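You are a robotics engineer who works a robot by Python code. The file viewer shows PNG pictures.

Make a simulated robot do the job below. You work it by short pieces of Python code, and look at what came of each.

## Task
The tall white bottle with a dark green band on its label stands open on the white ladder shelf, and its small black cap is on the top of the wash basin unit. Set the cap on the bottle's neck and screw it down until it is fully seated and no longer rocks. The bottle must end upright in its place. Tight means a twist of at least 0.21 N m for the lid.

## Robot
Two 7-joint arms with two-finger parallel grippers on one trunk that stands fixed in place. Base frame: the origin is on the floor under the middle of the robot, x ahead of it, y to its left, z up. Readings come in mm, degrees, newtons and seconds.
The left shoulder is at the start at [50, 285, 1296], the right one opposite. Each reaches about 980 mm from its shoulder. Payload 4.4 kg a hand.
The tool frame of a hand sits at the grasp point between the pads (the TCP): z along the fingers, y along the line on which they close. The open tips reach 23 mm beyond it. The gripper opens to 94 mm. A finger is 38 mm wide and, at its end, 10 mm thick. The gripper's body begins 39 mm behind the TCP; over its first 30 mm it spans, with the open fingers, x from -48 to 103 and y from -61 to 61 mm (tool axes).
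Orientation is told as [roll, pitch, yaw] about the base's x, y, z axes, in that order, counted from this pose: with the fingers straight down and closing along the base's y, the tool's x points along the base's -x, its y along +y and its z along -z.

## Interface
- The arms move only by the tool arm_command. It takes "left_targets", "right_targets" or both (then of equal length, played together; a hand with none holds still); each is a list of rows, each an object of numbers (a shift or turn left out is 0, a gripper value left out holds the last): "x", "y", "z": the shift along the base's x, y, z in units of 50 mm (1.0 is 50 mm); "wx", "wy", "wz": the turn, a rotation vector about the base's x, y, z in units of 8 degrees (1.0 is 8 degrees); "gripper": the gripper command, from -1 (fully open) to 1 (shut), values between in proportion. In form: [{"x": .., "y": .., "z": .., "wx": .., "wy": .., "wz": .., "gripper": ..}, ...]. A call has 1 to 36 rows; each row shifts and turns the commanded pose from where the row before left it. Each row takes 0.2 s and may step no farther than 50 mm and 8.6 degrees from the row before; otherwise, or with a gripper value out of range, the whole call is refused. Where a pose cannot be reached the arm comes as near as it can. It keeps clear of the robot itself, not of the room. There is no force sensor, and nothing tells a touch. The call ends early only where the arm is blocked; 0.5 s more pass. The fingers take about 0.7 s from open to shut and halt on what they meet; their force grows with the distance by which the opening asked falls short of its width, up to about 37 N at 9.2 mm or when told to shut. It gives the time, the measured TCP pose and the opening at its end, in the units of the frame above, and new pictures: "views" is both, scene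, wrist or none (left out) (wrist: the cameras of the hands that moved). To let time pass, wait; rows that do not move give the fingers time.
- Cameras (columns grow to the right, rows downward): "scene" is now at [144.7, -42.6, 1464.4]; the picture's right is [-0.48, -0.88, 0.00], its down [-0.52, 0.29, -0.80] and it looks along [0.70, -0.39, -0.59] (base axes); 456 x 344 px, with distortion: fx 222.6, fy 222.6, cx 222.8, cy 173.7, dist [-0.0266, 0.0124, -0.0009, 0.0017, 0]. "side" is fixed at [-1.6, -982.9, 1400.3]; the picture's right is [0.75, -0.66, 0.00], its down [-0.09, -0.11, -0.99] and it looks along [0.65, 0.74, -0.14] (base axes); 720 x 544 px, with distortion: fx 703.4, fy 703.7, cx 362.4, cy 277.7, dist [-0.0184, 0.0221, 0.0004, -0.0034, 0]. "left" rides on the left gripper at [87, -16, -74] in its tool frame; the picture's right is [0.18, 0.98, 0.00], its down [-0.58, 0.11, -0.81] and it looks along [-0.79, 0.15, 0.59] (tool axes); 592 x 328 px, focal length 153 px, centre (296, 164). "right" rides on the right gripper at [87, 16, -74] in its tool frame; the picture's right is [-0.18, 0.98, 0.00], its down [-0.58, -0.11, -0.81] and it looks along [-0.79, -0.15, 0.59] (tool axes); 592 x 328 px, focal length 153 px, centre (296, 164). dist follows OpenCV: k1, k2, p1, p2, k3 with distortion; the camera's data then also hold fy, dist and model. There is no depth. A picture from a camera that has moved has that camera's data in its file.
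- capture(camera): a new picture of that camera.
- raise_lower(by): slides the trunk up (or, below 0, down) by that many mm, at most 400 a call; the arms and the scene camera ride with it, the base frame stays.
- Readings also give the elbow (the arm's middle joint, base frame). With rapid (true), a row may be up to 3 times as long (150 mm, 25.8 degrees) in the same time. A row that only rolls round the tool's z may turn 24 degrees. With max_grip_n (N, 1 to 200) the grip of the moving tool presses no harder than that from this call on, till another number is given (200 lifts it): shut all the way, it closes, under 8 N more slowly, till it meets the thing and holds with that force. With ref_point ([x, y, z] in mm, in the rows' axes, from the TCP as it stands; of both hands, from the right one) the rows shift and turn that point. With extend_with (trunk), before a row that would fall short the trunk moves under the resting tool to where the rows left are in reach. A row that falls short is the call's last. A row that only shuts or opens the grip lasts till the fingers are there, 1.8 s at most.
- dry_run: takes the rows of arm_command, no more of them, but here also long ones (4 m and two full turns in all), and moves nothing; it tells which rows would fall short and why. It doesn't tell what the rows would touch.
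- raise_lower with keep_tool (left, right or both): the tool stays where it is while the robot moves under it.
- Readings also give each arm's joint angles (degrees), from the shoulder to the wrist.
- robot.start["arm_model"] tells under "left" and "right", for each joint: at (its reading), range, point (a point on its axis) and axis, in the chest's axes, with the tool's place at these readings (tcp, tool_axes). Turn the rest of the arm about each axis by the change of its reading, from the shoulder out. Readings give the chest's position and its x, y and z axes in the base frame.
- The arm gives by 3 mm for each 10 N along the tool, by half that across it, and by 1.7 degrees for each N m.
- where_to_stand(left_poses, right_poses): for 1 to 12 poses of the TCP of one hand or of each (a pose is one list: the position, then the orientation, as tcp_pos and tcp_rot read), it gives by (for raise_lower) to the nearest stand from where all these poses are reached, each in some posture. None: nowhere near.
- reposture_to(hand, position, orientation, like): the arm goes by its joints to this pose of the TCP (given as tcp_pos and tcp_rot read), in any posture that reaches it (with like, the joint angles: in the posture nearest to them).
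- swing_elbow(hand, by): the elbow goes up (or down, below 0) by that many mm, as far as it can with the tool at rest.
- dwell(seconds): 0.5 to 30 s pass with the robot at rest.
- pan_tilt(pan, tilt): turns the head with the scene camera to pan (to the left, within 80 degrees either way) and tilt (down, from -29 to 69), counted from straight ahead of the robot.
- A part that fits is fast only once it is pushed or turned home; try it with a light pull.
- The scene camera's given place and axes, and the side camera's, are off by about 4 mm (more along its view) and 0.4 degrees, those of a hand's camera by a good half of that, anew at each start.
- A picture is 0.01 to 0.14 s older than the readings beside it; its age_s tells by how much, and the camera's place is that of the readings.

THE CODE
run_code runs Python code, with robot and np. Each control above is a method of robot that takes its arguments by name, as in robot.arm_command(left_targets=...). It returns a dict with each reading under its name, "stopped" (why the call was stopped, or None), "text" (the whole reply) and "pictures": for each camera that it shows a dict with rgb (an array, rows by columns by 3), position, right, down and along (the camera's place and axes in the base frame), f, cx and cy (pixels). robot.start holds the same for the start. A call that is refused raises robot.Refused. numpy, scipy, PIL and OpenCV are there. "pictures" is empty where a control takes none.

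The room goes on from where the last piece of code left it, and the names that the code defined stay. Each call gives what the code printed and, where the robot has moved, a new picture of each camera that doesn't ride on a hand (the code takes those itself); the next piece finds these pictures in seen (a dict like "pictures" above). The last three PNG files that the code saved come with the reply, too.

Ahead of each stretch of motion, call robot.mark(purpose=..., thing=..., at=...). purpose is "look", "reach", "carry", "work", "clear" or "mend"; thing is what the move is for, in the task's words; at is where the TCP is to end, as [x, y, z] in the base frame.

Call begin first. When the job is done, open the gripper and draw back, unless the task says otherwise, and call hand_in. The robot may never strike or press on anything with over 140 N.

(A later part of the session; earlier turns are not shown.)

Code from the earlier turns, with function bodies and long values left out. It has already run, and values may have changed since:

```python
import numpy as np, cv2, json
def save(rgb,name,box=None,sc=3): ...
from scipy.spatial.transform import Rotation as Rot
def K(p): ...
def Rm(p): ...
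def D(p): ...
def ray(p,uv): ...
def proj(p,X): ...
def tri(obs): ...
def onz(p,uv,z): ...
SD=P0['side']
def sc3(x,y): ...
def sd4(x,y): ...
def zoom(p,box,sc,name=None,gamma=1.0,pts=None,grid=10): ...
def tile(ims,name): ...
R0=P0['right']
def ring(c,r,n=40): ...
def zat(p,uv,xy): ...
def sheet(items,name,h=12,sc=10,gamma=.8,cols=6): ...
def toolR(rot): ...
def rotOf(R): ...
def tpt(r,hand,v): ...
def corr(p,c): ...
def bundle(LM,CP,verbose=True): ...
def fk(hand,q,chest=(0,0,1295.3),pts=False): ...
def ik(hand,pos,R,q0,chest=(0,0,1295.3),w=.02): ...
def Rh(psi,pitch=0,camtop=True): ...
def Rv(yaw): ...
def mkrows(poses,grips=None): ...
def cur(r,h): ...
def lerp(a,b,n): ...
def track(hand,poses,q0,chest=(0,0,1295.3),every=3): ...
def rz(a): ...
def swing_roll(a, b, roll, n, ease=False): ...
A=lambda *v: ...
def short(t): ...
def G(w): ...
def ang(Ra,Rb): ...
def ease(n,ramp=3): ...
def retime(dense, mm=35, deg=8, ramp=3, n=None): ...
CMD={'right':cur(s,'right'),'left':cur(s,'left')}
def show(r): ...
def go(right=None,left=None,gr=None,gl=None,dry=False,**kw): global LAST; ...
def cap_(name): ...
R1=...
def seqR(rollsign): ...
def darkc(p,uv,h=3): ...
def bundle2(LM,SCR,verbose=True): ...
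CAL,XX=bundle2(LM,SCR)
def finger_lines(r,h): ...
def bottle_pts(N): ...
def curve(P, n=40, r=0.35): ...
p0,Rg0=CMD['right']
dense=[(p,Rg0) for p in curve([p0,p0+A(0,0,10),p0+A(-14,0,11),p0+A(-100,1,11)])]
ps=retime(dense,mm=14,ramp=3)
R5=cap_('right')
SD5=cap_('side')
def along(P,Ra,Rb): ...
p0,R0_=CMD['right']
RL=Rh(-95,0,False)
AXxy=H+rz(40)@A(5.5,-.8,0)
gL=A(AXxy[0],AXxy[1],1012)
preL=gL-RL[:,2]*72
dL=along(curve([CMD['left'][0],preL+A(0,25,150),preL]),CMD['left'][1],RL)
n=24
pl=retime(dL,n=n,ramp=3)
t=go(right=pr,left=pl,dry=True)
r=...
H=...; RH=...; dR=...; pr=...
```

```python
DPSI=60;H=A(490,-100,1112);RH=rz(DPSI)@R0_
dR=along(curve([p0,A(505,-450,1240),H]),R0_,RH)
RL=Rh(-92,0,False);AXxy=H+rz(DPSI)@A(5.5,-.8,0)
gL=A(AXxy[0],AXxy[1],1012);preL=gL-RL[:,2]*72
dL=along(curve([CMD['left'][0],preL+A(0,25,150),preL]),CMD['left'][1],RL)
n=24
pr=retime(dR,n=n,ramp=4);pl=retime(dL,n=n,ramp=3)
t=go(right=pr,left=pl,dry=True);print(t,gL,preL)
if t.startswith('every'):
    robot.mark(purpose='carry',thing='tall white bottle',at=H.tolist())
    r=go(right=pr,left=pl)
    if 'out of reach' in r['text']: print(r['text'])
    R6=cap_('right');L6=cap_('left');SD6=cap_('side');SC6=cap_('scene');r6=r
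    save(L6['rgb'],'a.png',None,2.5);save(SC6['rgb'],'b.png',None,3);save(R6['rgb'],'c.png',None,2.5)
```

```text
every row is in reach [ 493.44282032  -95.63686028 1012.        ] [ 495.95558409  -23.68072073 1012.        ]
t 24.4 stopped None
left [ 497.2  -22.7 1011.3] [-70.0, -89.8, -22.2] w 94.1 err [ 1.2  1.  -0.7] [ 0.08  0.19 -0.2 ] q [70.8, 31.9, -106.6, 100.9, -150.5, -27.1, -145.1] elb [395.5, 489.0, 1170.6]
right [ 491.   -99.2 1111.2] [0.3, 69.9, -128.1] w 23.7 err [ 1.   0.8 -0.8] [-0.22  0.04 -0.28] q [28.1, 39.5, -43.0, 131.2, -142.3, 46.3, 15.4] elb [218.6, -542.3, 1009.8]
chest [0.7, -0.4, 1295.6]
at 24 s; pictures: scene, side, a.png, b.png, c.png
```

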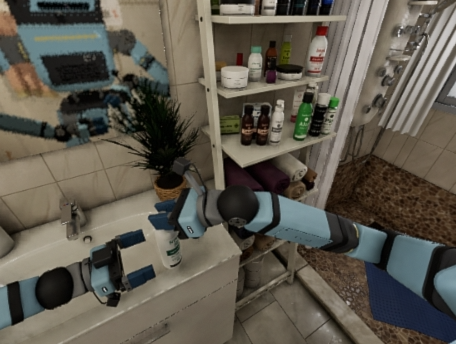

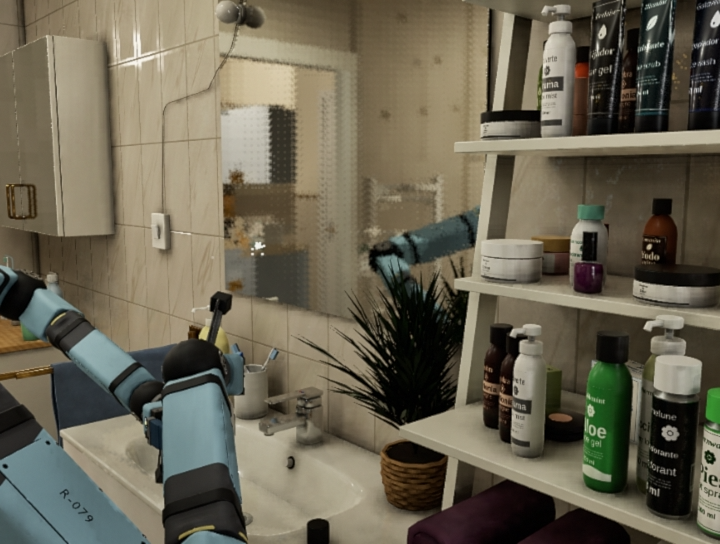

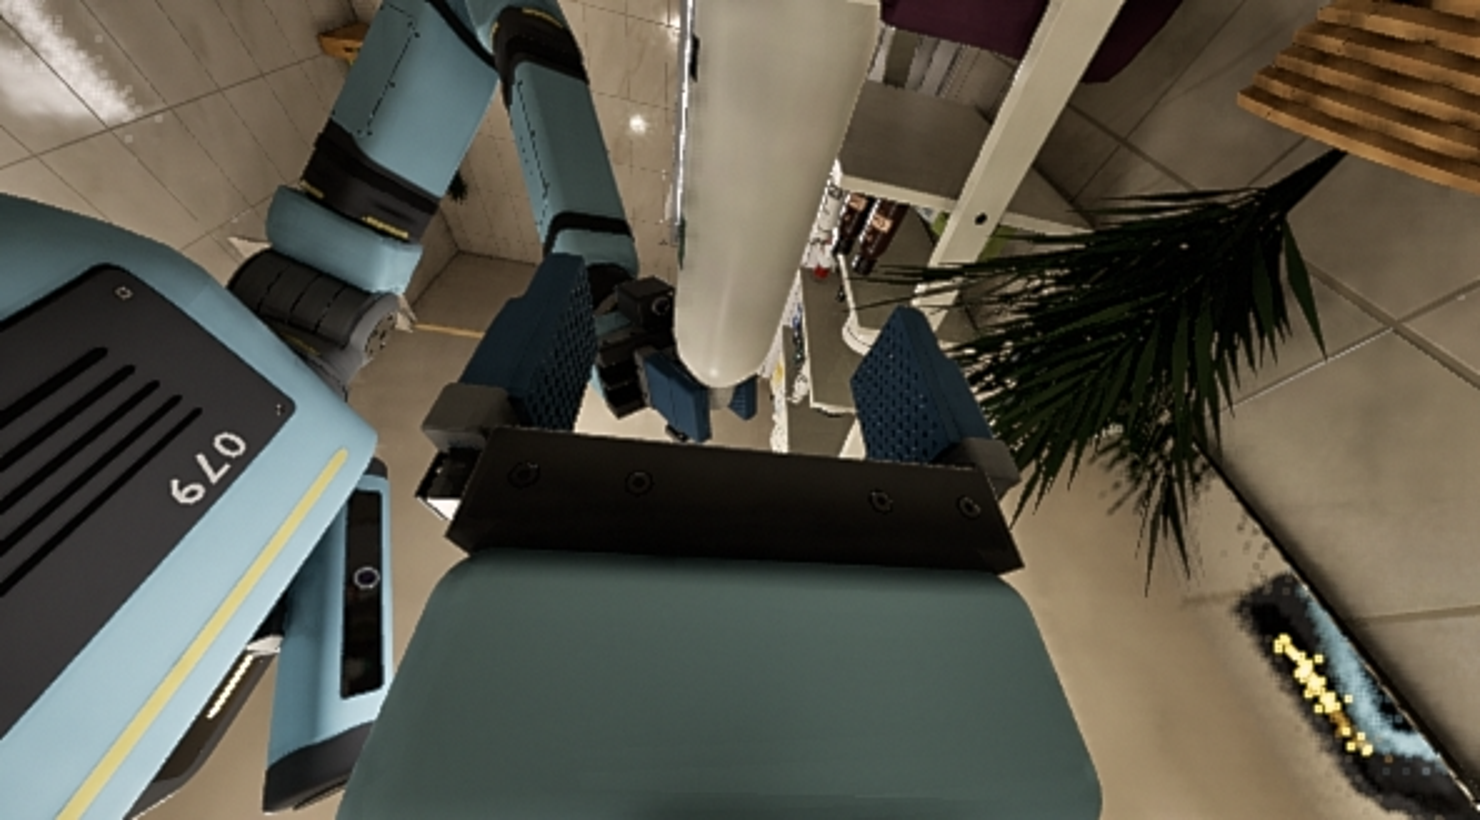

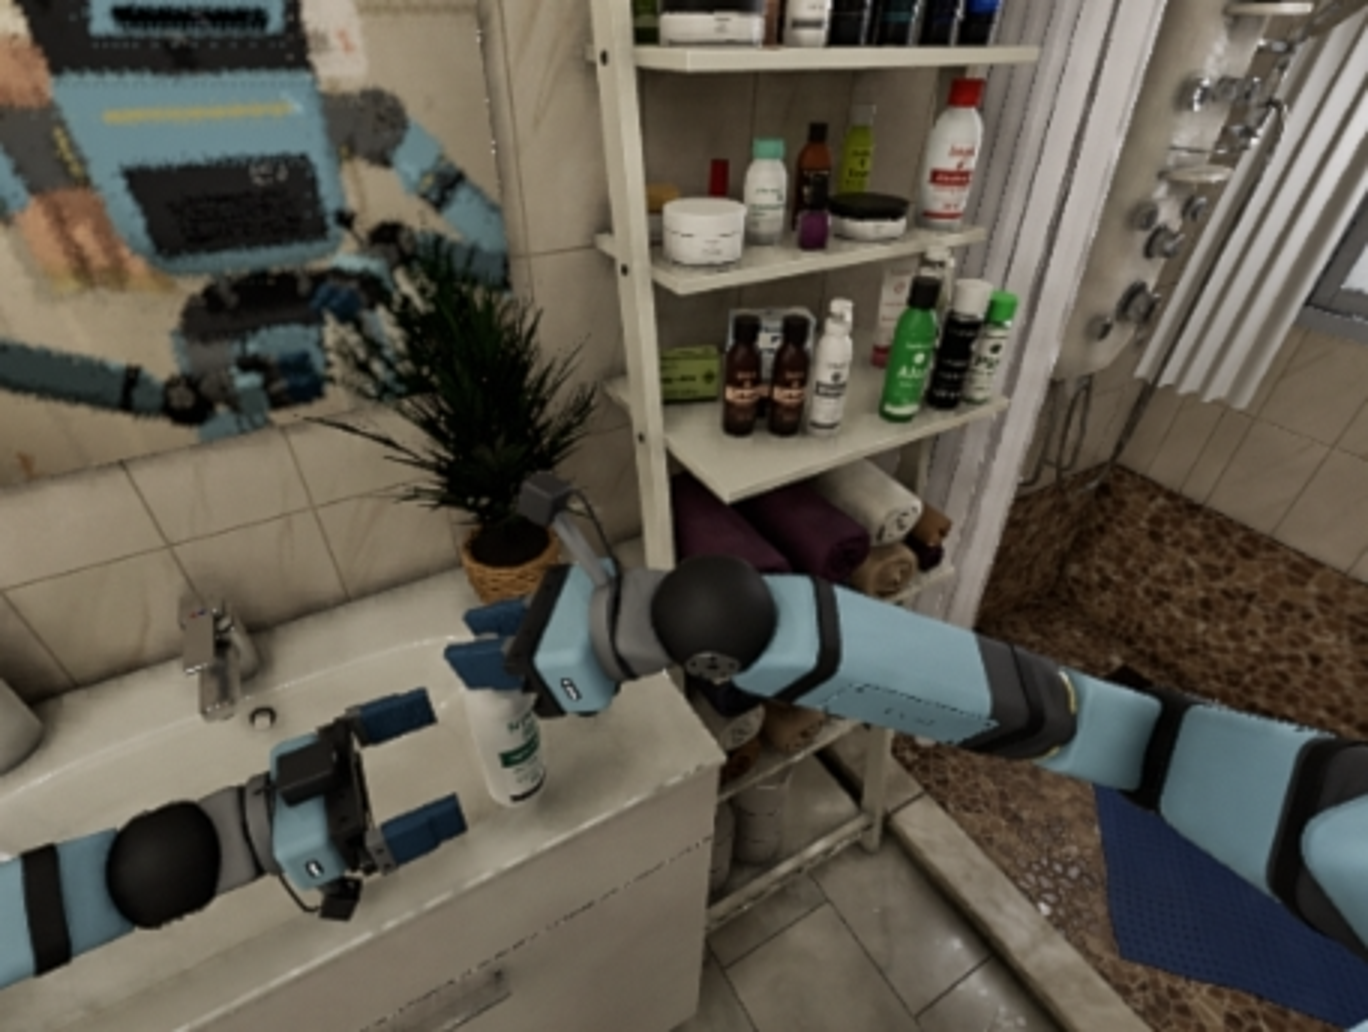

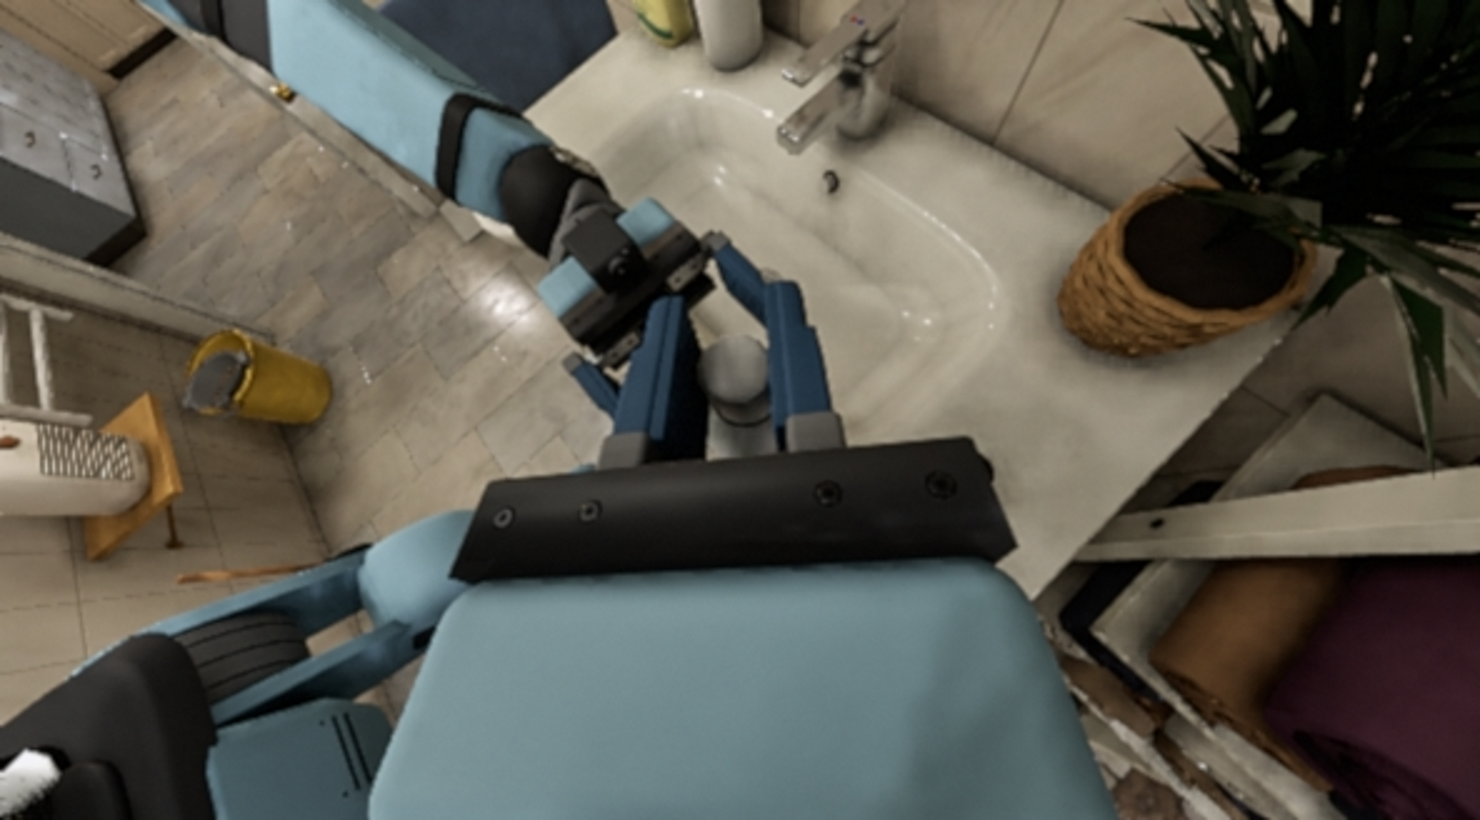

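```python
def bot(N,ax=(0,0,1),levels=((0,12.5),(24,12.5),(54,25.3),(110,25.3),(168,25.3))):
    ax=np.array(ax,float);ax/=np.linalg.norm(ax);e1=np.cross([0,1,0],ax);e1/=np.linalg.norm(e1);e2=np.cross(ax,e1)
    t=np.linspace(0,2*np.pi,36,endpoint=False)
    return np.vstack([np.array(N)-ax*d+rr*(np.outer(np.cos(t),e1)+np.outer(np.sin(t),e2)) for d,rr in levels])
Nh=np.array(r['right_tcp_pos'])+rz(DPSI)@A(5.5,-.8,0)+A(0,0,-1)
print(Nh)
P=bot(Nh)
tile([zoom(L6,(200,0,400,190),5,gamma=.8,pts=proj(corr(L6,CAL['left']),np.vstack([P,finger_lines(r,'left')]))),zoom(SC6,(135,190,205,280),9,gamma=.8,pts=proj(corr(SC6,CAL['scene']),np.vstack([P,finger_lines(r,'left')])))],'a.png')
tile([zoom(R6,(255,100,335,190),9,gamma=.8,pts=proj(corr(R6,CAL['right']),P))],'b.png')
```

```text
[ 494.44282032  -94.83686028 1110.2       ]
at 24 s; pictures: a.png, b.png
```

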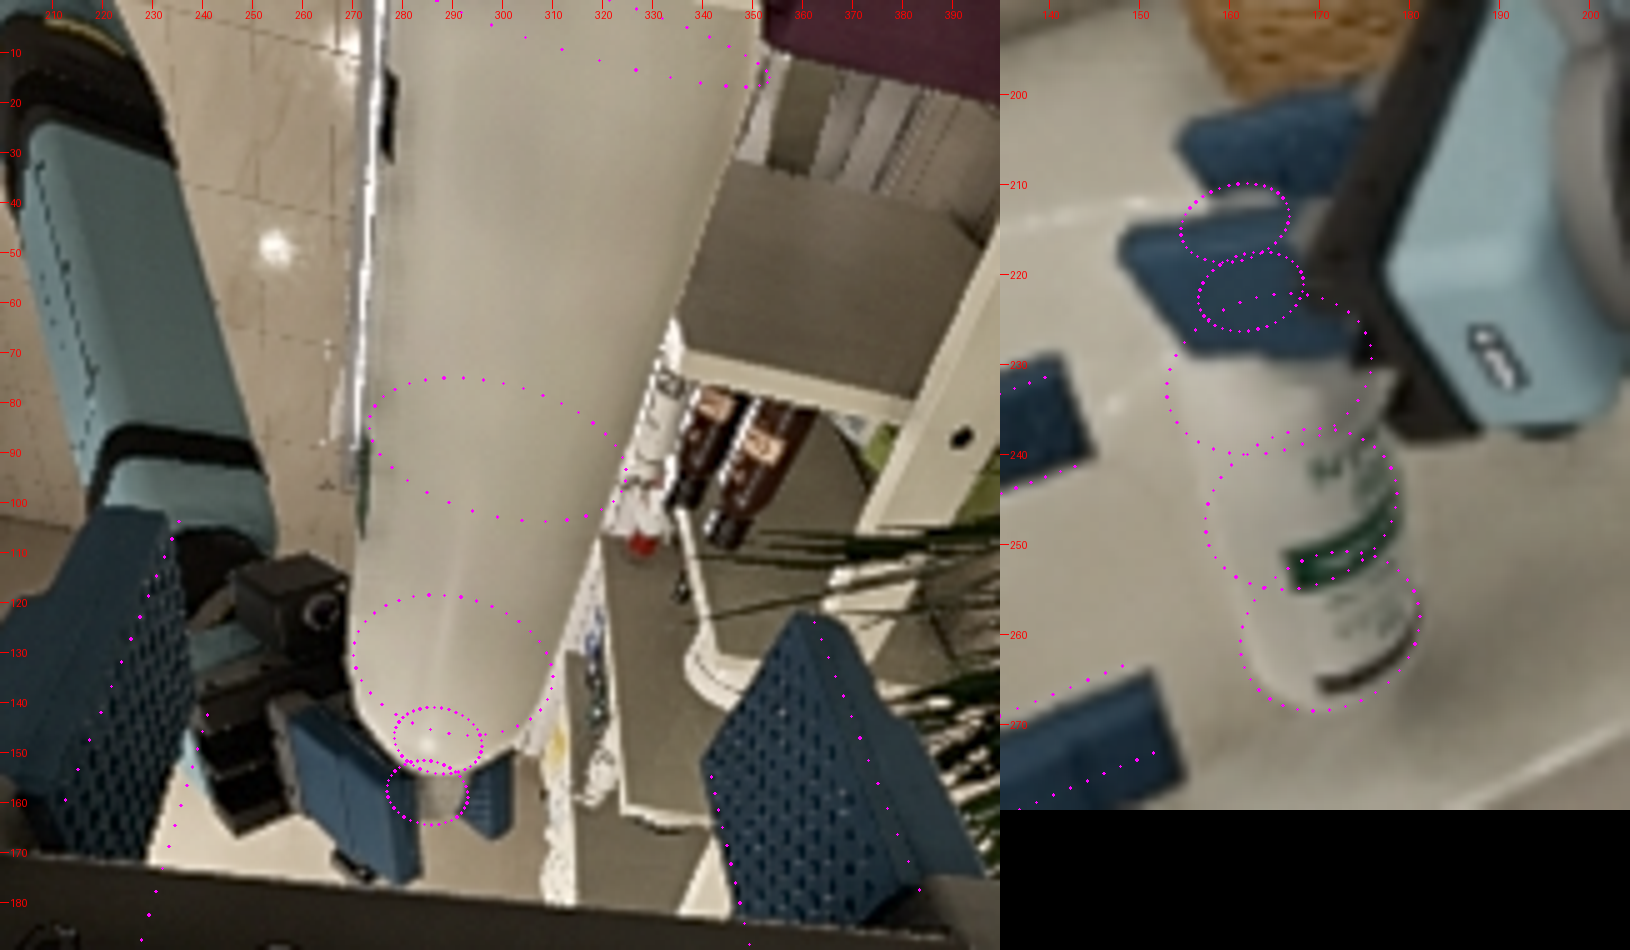

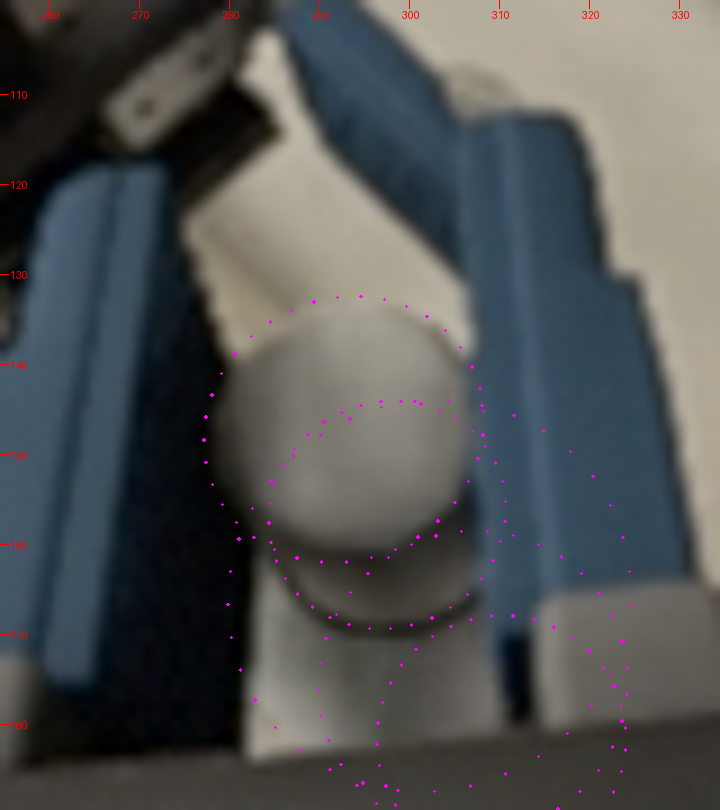

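```python
robot.mark(purpose='reach',thing='tall white bottle',at=gL.round().tolist())
pl=retime([CMD['left'],(gL,RL)],mm=20,ramp=2)
r=go(left=pl,gl=[G(w) for w in np.linspace(90,66,len(pl))],max_grip_n=200)
e=np.array(r['left_tcp_pos'])[:2]-(np.array(r['right_tcp_pos'])+rz(DPSI)@A(5.5,-.8,0))[:2];print('offset',e)
if abs(e[0])<1.5 and abs(e[1])<3:
    r=go(left=[CMD['left']]*3,gl=[G(52),G(46),1.0])
L7=cap_('left');SC7=cap_('scene');R7=cap_('right');r7=r
P=bot(Nh)
tile([zoom(L7,(180,0,420,190),4,gamma=.8,pts=proj(corr(L7,CAL['left']),np.vstack([P,finger_lines(r,'left')]))),zoom(SC7,(125,190,205,280),9,gamma=.8,pts=proj(corr(SC7,CAL['scene']),P))],'a.png')
```

```text
t 26.1 stopped None
left [ 493.7  -95.5 1010.8] [-80.6, -89.8, -11.4] w 65.5 err [ 0.3  0.1 -1.2] [0.04 0.2  0.  ] q [68.0, 23.5, -103.1, 96.7, -149.3, -22.0, -146.3] elb [412.5, 433.2, 1144.4]
right [ 491.   -99.4 1111.2] [0.2, 69.9, -128.2] w 23.7 err [ 1.   0.6 -0.8] [-0.2   0.07 -0.29] q [28.1, 39.6, -43.0, 131.2, -142.3, 46.3, 15.4] elb [218.6, -542.3, 1009.8]
chest [0.8, -0.5, 1295.6]
offset [-0.74282032 -0.46313972]
t 27.6 stopped None
left [ 493.8  -95.3 1010.5] [-69.4, -89.7, -22.7] w 48.7 err [ 0.4  0.3 -1.5] [ 0.12  0.28 -0.1 ] q [68.0, 23.5, -103.2, 96.7, -149.2, -22.0, -146.2] elb [412.5, 433.2, 1144.4]
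right [ 490.7  -99.  1111.2] [-0.3, 70.0, -128.7] w 23.7 err [ 0.7  1.  -0.8] [-0.02  0.14 -0.32] q [28.1, 39.5, -43.0, 131.2, -142.2, 46.4, 15.4] elb [218.6, -542.3, 1009.8]
chest [0.8, -0.4, 1295.6]
at 28 s; pictures: scene, side, a.png
```

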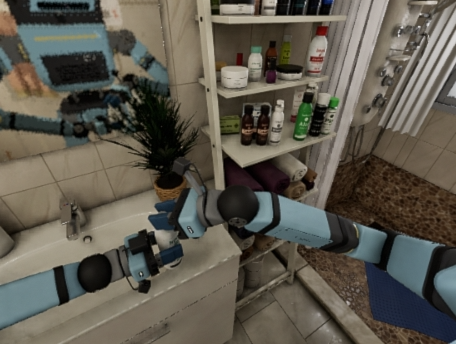

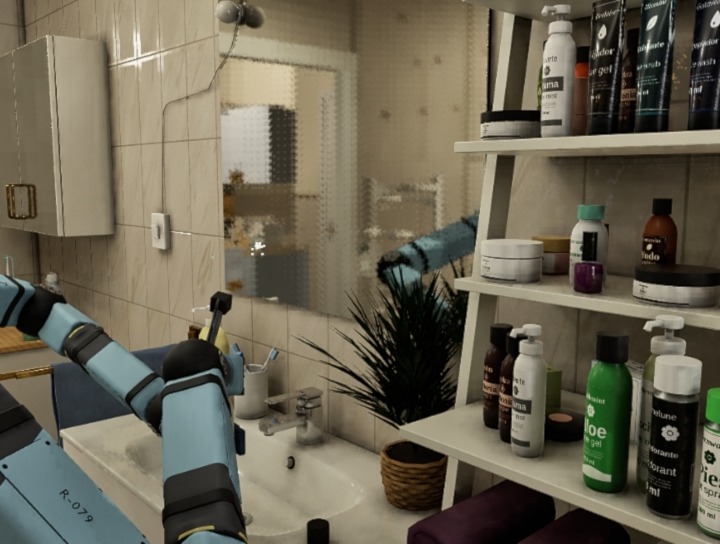

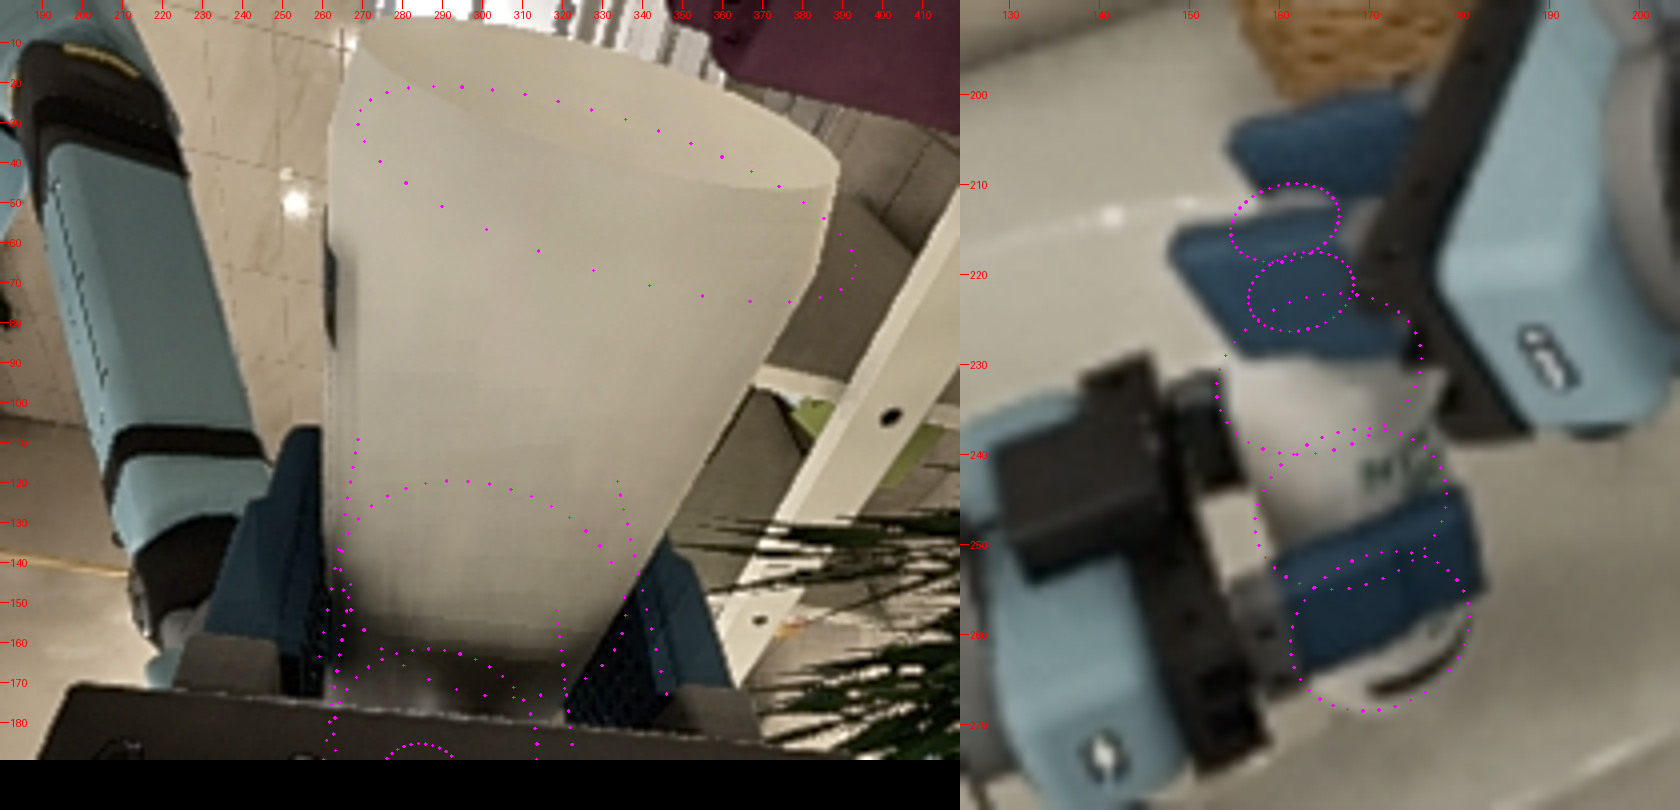

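```python
cc=lambda p: corr(p,CAL[p['name']])
TA=tri([(cc(R1),(91,212.5)),(cc(SD),(318,375)),(cc(R0),(396.5,118.5))]);TB=tri([(cc(R1),(114,214.5)),(cc(SD),(327,389)),(cc(R0),(388,116))])
print(TA,TB)
def sphere(c,r,n=150):
    i=np.arange(n)+.5;ph=np.arccos(1-2*i/n);th=np.pi*(1+5**.5)*i
    return np.array(c)+r*np.c_[np.cos(th)*np.sin(ph),np.sin(th)*np.sin(ph),np.cos(ph)]
W=A(597.8,-203.3,892+162)
P=np.vstack([sphere(W,38),TA[0],TB[0]])
tile([zoom(L6,(290,60,480,190),5,gamma=.8,pts=proj(cc(L6),P),grid=20),zoom(R6,(440,20,592,230),4,gamma=.8,pts=proj(cc(R6),P),grid=20)],'a.png')
tile([zoom(R1,(60,130,200,250),6,gamma=.8,pts=proj(cc(R1),P),grid=20),zoom(SD,(285,340,425,460),6,gamma=.8,pts=proj(cc(SD),P),grid=20)],'b.png')
```

```text
(array([ 594.7, -214.8, 1121.8]), [array([-0.5,  1. ]), array([ 2.3, -0.2]), array([ 0.7, -0.3])]) (array([ 593.3, -235.4, 1105.7]), [array([-1.3,  0.4]), array([1.7, 0.2]), array([ 0.2, -0.4])])
at 28 s; pictures: a.png, b.png
```

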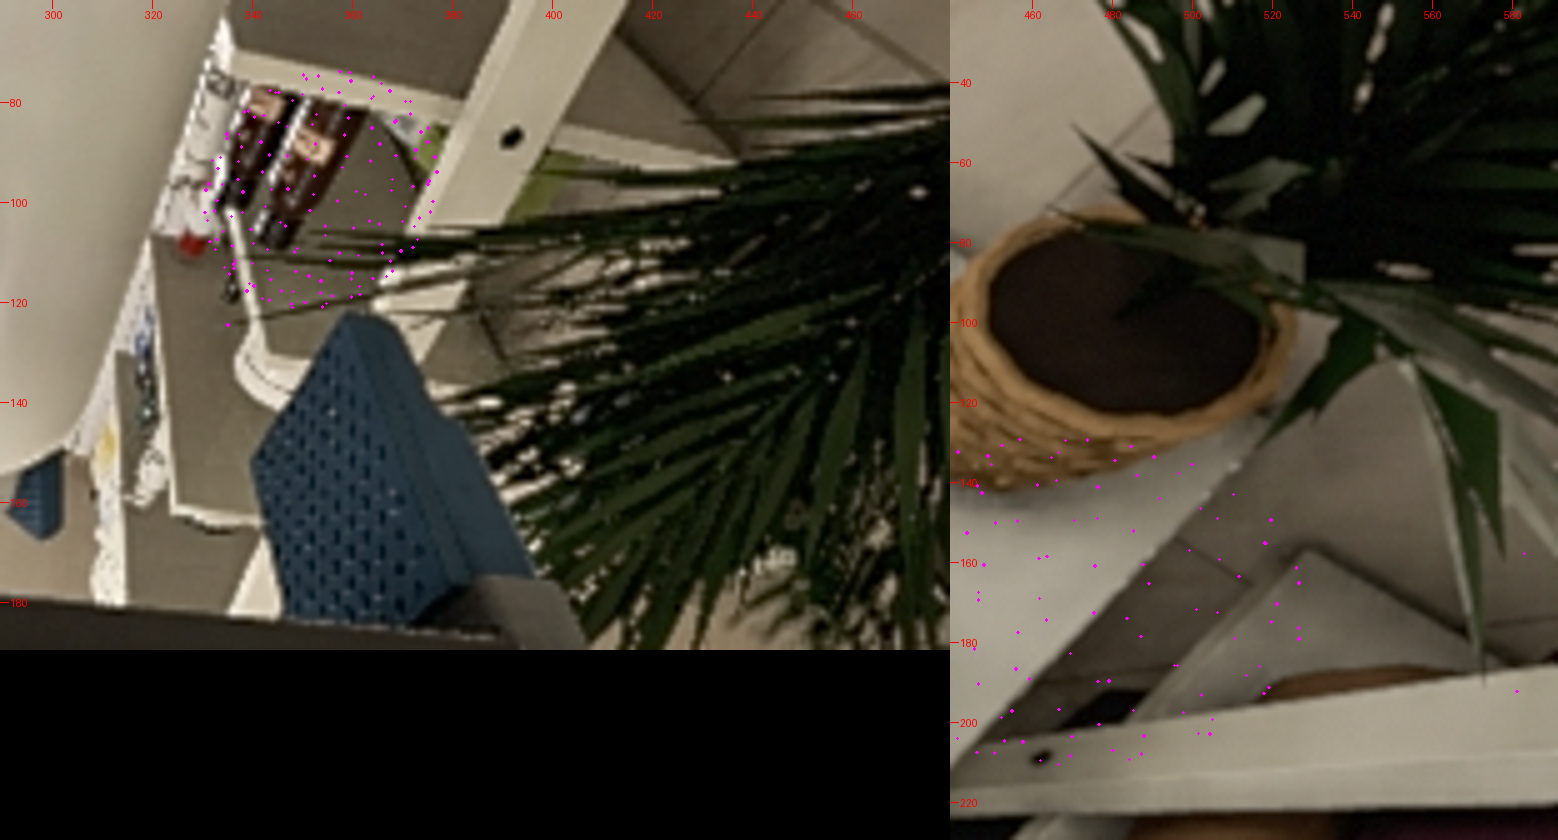

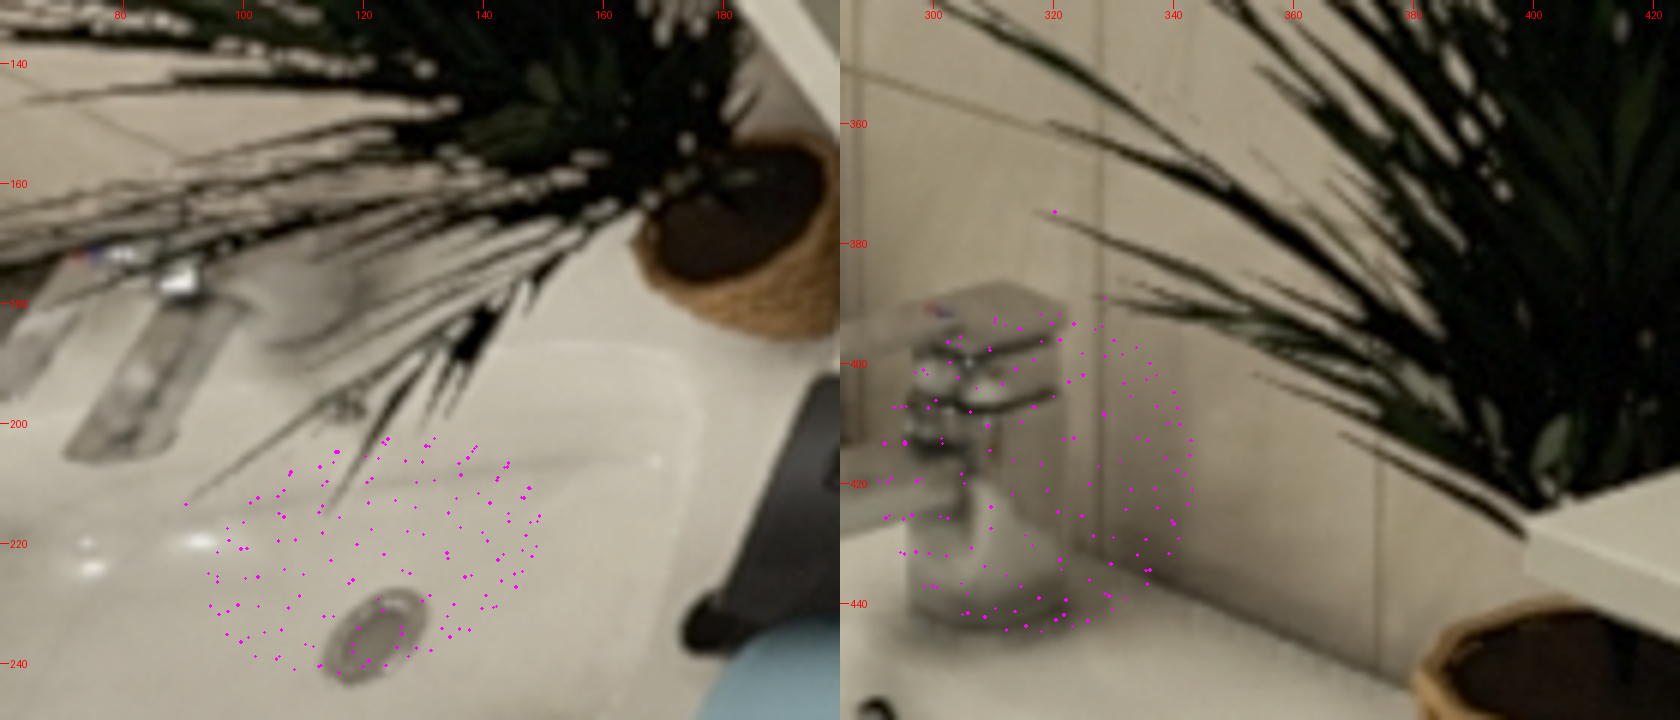

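```python
def boxpts(lo,hi,st=10):
    g=[np.linspace(l,h,max(2,int((h-l)/st)+1)) for l,h in zip(lo,hi)]
    return np.array(np.meshgrid(*g)).reshape(3,-1).T
def hand_pts(w,side='right'):
    sy=1 if side=='right' else -1
    return np.vstack([boxpts((-19,w/2,-39),(19,w/2+14,21)),boxpts((-19,-w/2-14,-39),(19,-w/2,21)),boxpts((-29,-54,-100),(29,54,-39),14),boxpts((-50,-22,-105),(-29,22,-58),14),
      sphere((93,17*sy,-79),22,40),np.linspace((30,0,-110),(90,16*sy,-88),6),sphere((0,0,-162),38,60),sphere((0,0,-120),38,40)])
def place(P,pose): return pose[0]+P@pose[1].T
from scipy.spatial import cKDTree
Lp=cur(r,'left')
OB={'bottle':bot(Nh,levels=[(d,13) for d in(0,8,16,24)]+[(32,19),(42,23)]+[(d,25.5) for d in range(54,178,10)]),
'Lhand':place(hand_pts(49,'left'),Lp),
'leaves':np.vstack([np.linspace(TA[0],(800,-180,1000),30),np.linspace(TB[0],(800,-180,1000),30),np.linspace((648,-72,1148),(800,-180,1000),30)]),
'shelf':boxpts((590,-420,850),(760,-350,1088),12),
'basin':boxpts((469,-301,850),(760,0,861.6),8)}
TR={k:cKDTree(v) for k,v in OB.items()}
def clear(poses,w,skip=()):
    hp=hand_pts(w);o={}
    for k,t in TR.items():
        if k in skip: continue
        d=[t.query(place(hp,p))[0].min() for p in poses];o[k]=(round(min(d)),int(np.argmin(d)))
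    return o
sm=lambda t,a,b: (lambda u:u*u*(3-2*u))(np.clip((t-a)/(b-a),0,1))
def ori(psi,pit,roll): return Rh(psi,pit)@rz(roll)
CAPXY=A(597.8,-203.3);YC=40
p0,RHc=CMD['right']
capA=(A(*(CAPXY-62*A(np.cos(np.radians(YC)),np.sin(np.radians(YC)))),896),Rv(YC))
print(ang(ori(YC,90,-180),capA[1]),ang(ori(52,20,0),RHc))
Pc=curve([p0,p0-RHc[:,2]*62,A(440,-240,1060),A(500,-275,935),capA[0]])
S=np.r_[0,np.cumsum(np.linalg.norm(np.diff(Pc,axis=0),axis=1))]
dense=[]
for sN in np.linspace(0,1,120):
    p=np.array([np.interp(sN*S[-1],S,np.array(Pc)[:,k]) for k in range(3)])
    u=np.clip((sN-.09)/.91,0,1)
    dense.append((p,ori(52+(YC-52)*u,20+70*min(1,u/.92),-180*u)))
dense[0]=(p0,RHc)
ps=retime(dense,mm=25,deg=8.3,ramp=2);print(len(ps),clear(ps[2:],58),clear(ps[:2],58))
track('right',ps,r['right_joint angles'],every=4)
print(go(right=ps,dry=True))
```

```text
1.0262064831721305e-14 0.14177446878758226
26 {'bottle': (28, 0), 'Lhand': (59, 2), 'leaves': (27, 23), 'shelf': (53, 19), 'basin': (13, 23)} {'bottle': (15, 0), 'Lhand': (45, 0), 'leaves': (101, 0), 'shelf': (183, 1), 'basin': (226, 0)}
0 [ 486. -105. 1114.] [  28.   41.  -42.  132. -141.   46.   15.] 0.0 elb [ 216. -550. 1014.]
4 [ 454. -159. 1118.] [  32.   54.  -45.  138. -135.   49.    1.] 0.0 elb [ 200. -617. 1085.]
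8 [ 446. -207. 1085.] [  39.   63.  -53.  138. -128.   52.  -30.] 0.0 elb [ 188. -652. 1145.]
12 [ 454. -242. 1038.] [  45.   65.  -62.  133. -123.   59.  -63.] 0.0 elb [ 193. -658. 1163.]
16 [ 476. -261.  986.] [  50.   61.  -69.  125. -121.   68.  -97.] 0.0 elb [ 224. -642. 1158.]
20 [ 507. -266.  935.] [  55.   54.  -77.  113. -117.   76. -130.] 0.0 elb [ 270. -611. 1147.]
24 [ 547. -245.  899.] [  59.   45.  -83.  101. -114.   80. -160.] 0.0 elb [ 320. -566. 1138.]
25 [ 550. -243.  896.] [  59.   44.  -83.  100. -114.   80. -163.] 0.0 elb [ 323. -563. 1137.]
every row is in reach
at 28 s; pictures: scene, side
```

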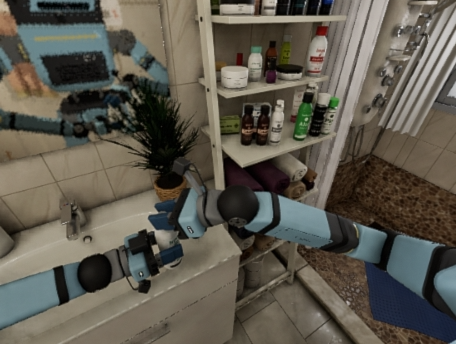

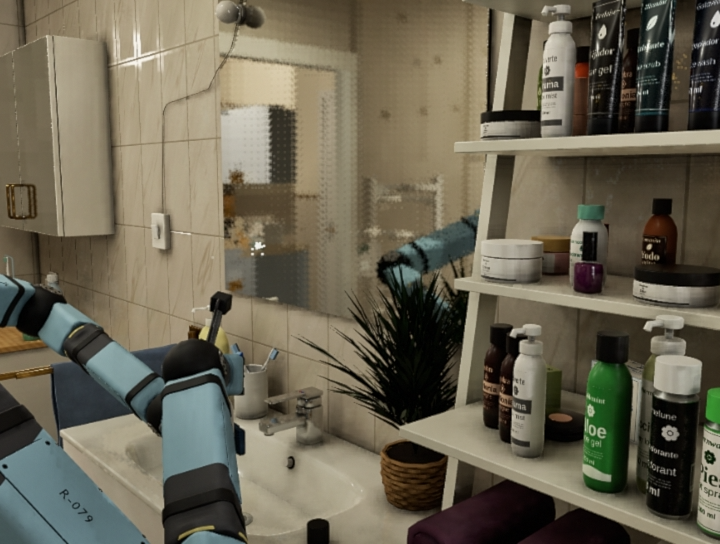

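```python
YC=22
capA=(A(*(CAPXY-58*A(np.cos(np.radians(YC)),np.sin(np.radians(YC)))),896),Rv(YC))
Pc=curve([p0,p0-RHc[:,2]*62,A(440,-240,1060),A(495,-255,935),capA[0]])
S=np.r_[0,np.cumsum(np.linalg.norm(np.diff(Pc,axis=0),axis=1))]
dense=[]
for sN in np.linspace(0,1,120):
    p=np.array([np.interp(sN*S[-1],S,np.array(Pc)[:,k]) for k in range(3)])
    u=np.clip((sN-.09)/.91,0,1)
    dense.append((p,ori(52+(YC-52)*u,20+70*min(1,u/.92),-180*u)))
dense[0]=(p0,RHc)
ps=retime(dense,mm=25,deg=8.3,ramp=2);print(len(ps),clear(ps[2:],58))
t=go(right=ps,dry=True);print(t)
HAND=CMD['right']
if t.startswith('every'):
    robot.mark(purpose='clear',thing='tall white bottle',at=p0.round().tolist())
    r=go(right=[CMD['right']],gr=[G(56)],max_grip_n=200)
    R8=cap_('right');SC8=cap_('scene');L8=cap_('left');r8=r
    robot.mark(purpose='reach',thing='small black cap',at=[598,-203,891])
    r=go(right=ps)
    if 'out of reach' in r['text']: print(r['text'])
    R9=cap_('right');SC9=cap_('scene');SD9=cap_('side');r9=r
    CP_=XX['cap']
    def cap_pts(C,rad=16.2,h=28.5): return np.vstack([ring(C,rad),ring(np.array(C)-A(0,0,h),rad)])
    save(R9['rgb'],'a.png',None,2.5)
    tile([zoom(R9,(240,60,360,190),7,gamma=.6,pts=proj(cc(R9),np.vstack([cap_pts(CP_),finger_lines(r,'right')]))),zoom(R8,(240,90,360,190),6,gamma=.8,pts=proj(cc(R8),bot(Nh)))],'b.png')
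```

```text
25 {'bottle': (27, 0), 'Lhand': (50, 22), 'leaves': (33, 22), 'shelf': (70, 19), 'basin': (14, 22)}
every row is in reach
t 28.4 stopped None
left [ 493.3  -95.1 1010.5] [-74.7, -89.9, -17.3] w 48.7 err [-0.1  0.5 -1.5] [ 0.03  0.1  -0.  ] q [68.0, 23.5, -103.1, 96.7, -149.3, -22.0, -146.4] elb [414.7, 437.2, 1145.9]
right [ 490.9  -99.2 1111.1] [-0.3, 70.0, -128.7] w 55.8 err [ 0.9  0.8 -0.9] [-0.02  0.14 -0.32] q [28.1, 39.5, -43.0, 131.2, -142.1, 46.3, 15.4] elb [218.6, -542.3, 1009.8]
chest [0.7, -0.3, 1295.6]
t 33.9 stopped None
left [ 493.2  -95.8 1010.8] [-73.1, -89.8, -18.9] w 48.7 err [-0.2 -0.2 -1.2] [0.06 0.19 0.  ] q [68.0, 23.5, -103.1, 96.8, -149.3, -21.9, -146.3] elb [413.1, 433.9, 1141.8]
right [ 543.5 -225.   896.4] [-0.2, 0.1, 22.0] w 55.8 err [-0.5  0.   0.4] [-0.22  0.02  0.  ] q [59.4, 42.5, -83.5, 101.3, -115.0, 80.5, -142.4] elb [329.5, -554.1, 1130.9]
chest [-0.3, 0.2, 1294.9]
at 34 s; pictures: scene, side, a.png, b.png
```

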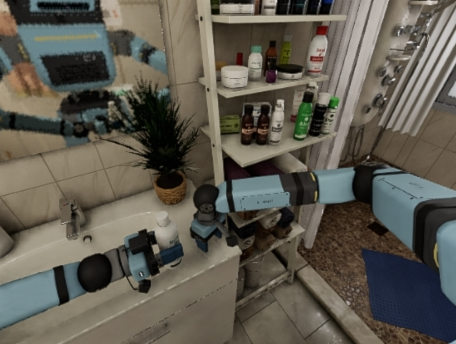

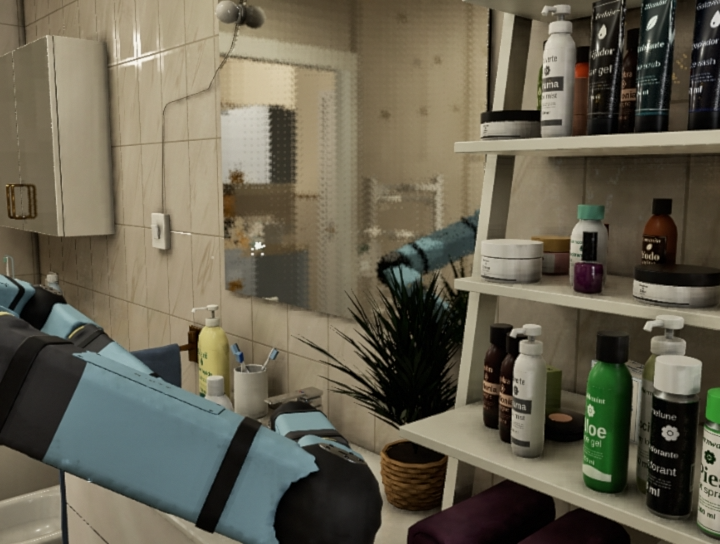

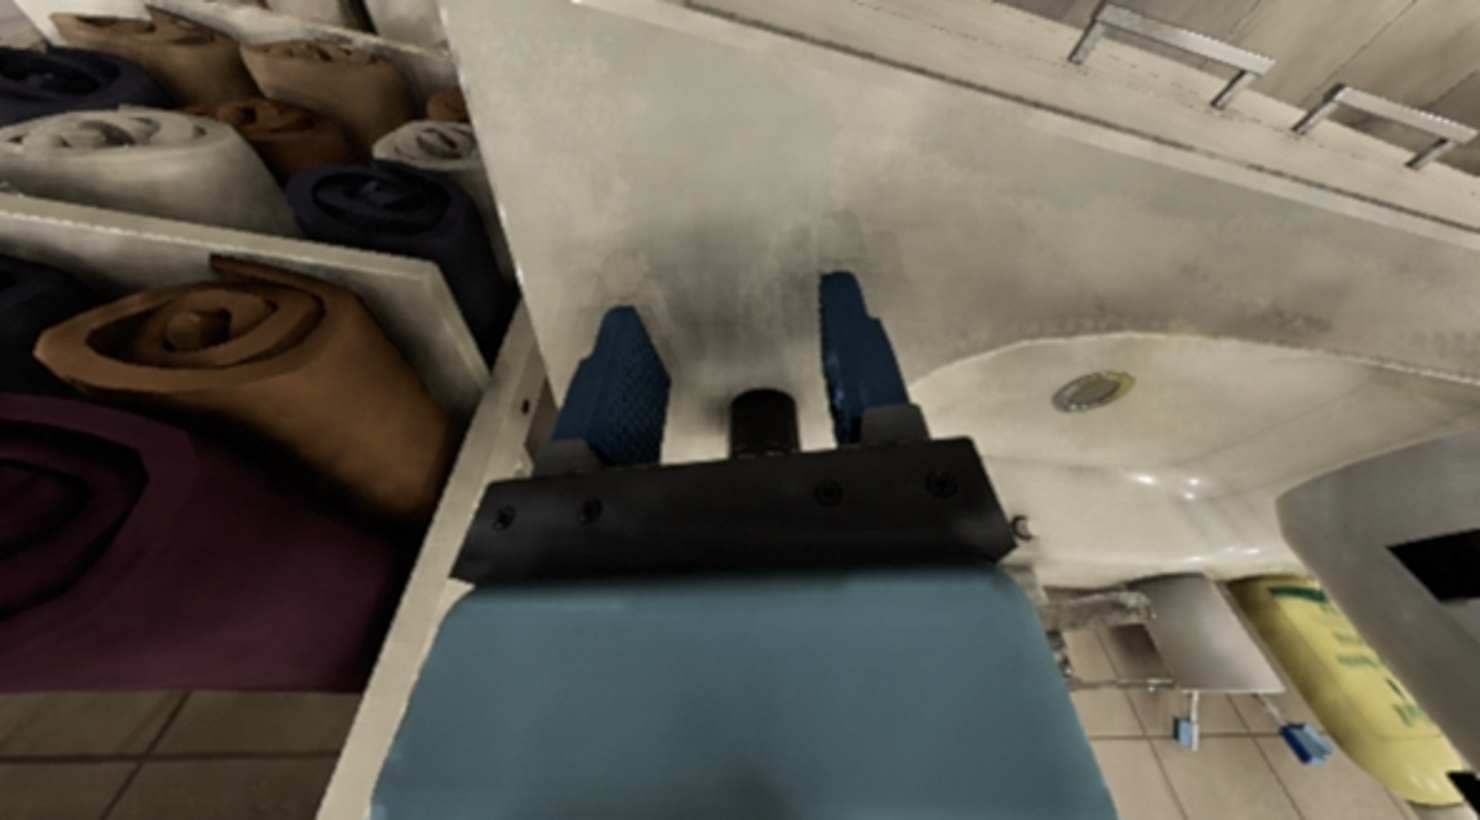

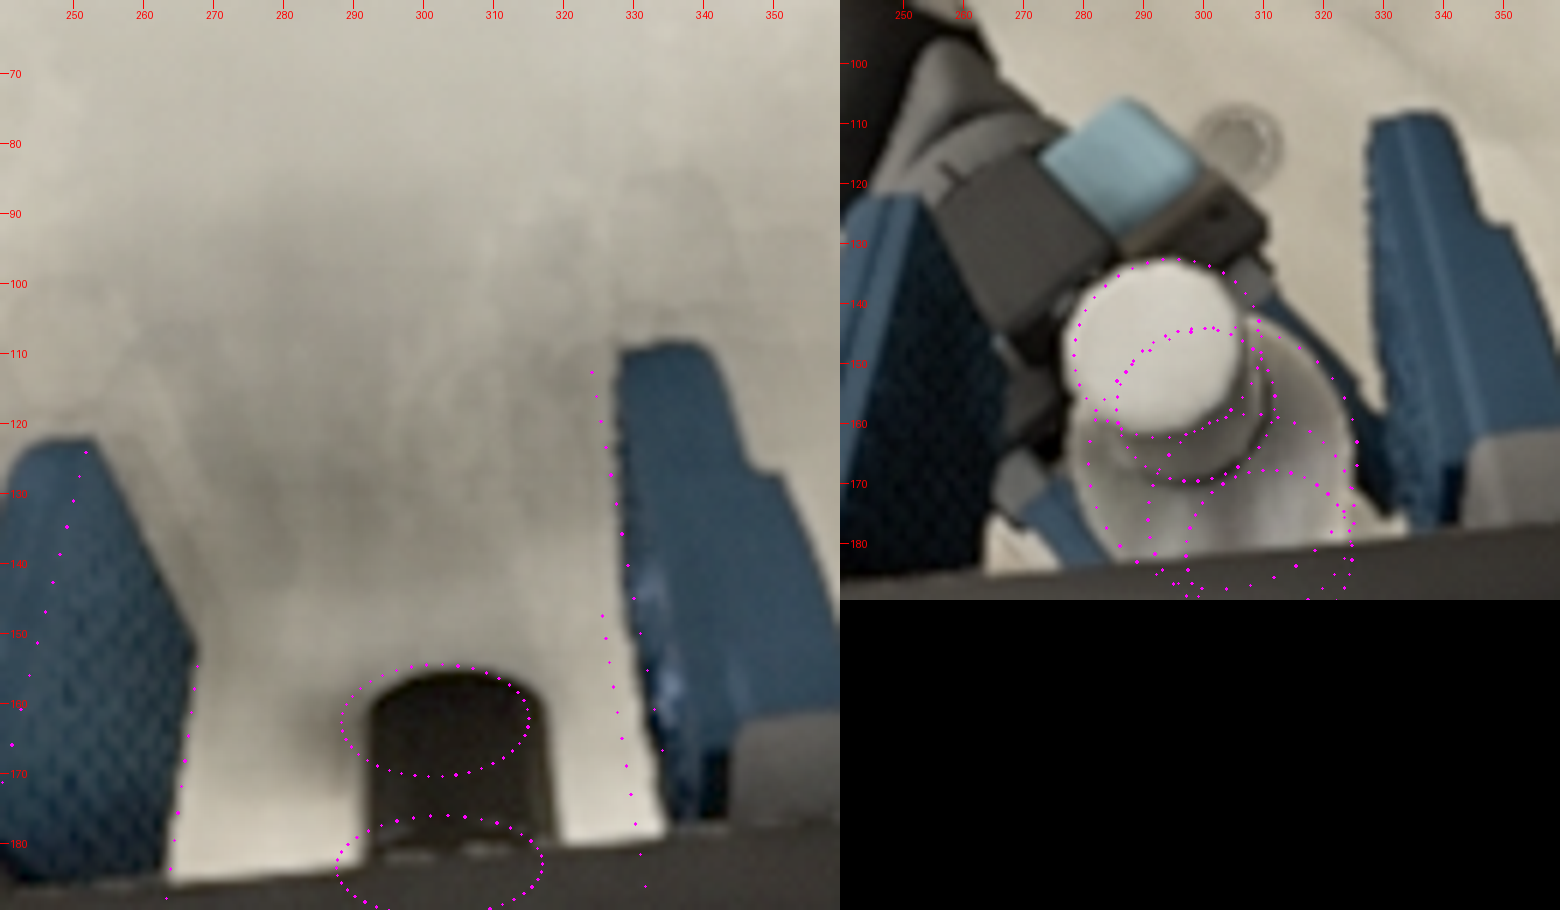

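```python
from scipy.ndimage import map_coordinates
def gray(p): 
    a=np.asarray(p['rgb']).astype(float)/255
    return (a**2.2).mean(2)
def edge_at(g,pt,nrm,h=3.0):
    t=np.arange(-h,h+.01,.1);v=map_coordinates(g,[pt[1]+t*nrm[1],pt[0]+t*nrm[0]],order=3,mode='nearest')
    lo,hi=v[:6].mean(),v[-6:].mean();m=(lo+hi)/2
    k=np.where((v[:-1]-m)*(v[1:]-m)<=0)[0]
    if len(k)==0: return None,0
    k=k[np.argmax(np.abs(v[k+1]-v[k]))];tt=t[k]+.1*(m-v[k])/(v[k+1]-v[k])
    return np.array(pt)+tt*np.array(nrm),abs(hi-lo)
def edge_line(p,a,b,n=8,h=3.0,g=None):
    g=gray(p) if g is None else g;a=np.array(a,float);b=np.array(b,float);d=(b-a)/np.linalg.norm(b-a);nr=np.array([-d[1],d[0]])
    o=[edge_at(g,a+(b-a)*t,nr,h)[0] for t in np.linspace(0,1,n)];return np.array([x for x in o if x is not None])
E={'Lfar':edge_line(R9,(267,156),(263.7,181)),'Ltip':edge_line(R9,(255,126),(265.7,148)),'Rtip':edge_line(R9,(327.5,114),(329,143)),'Rfar':edge_line(R9,(330,152),(334,176)),
 'Lend':edge_line(R9,(247,122.6),(251,122.2),3),'Rend':edge_line(R9,(330,109.5),(337,108.5),3)}
tile([zoom(R9,(235,95,365,190),9,gamma=.6,pts=np.vstack(list(E.values())))],'a.png')
zoom(R9,(175,165,415,240),7,'b.png',gamma=.4)
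zoom(R0,(170,95,430,200),6,'c.png',gamma=.6)
```

```text
at 34 s; pictures: a.png, b.png, c.png
```

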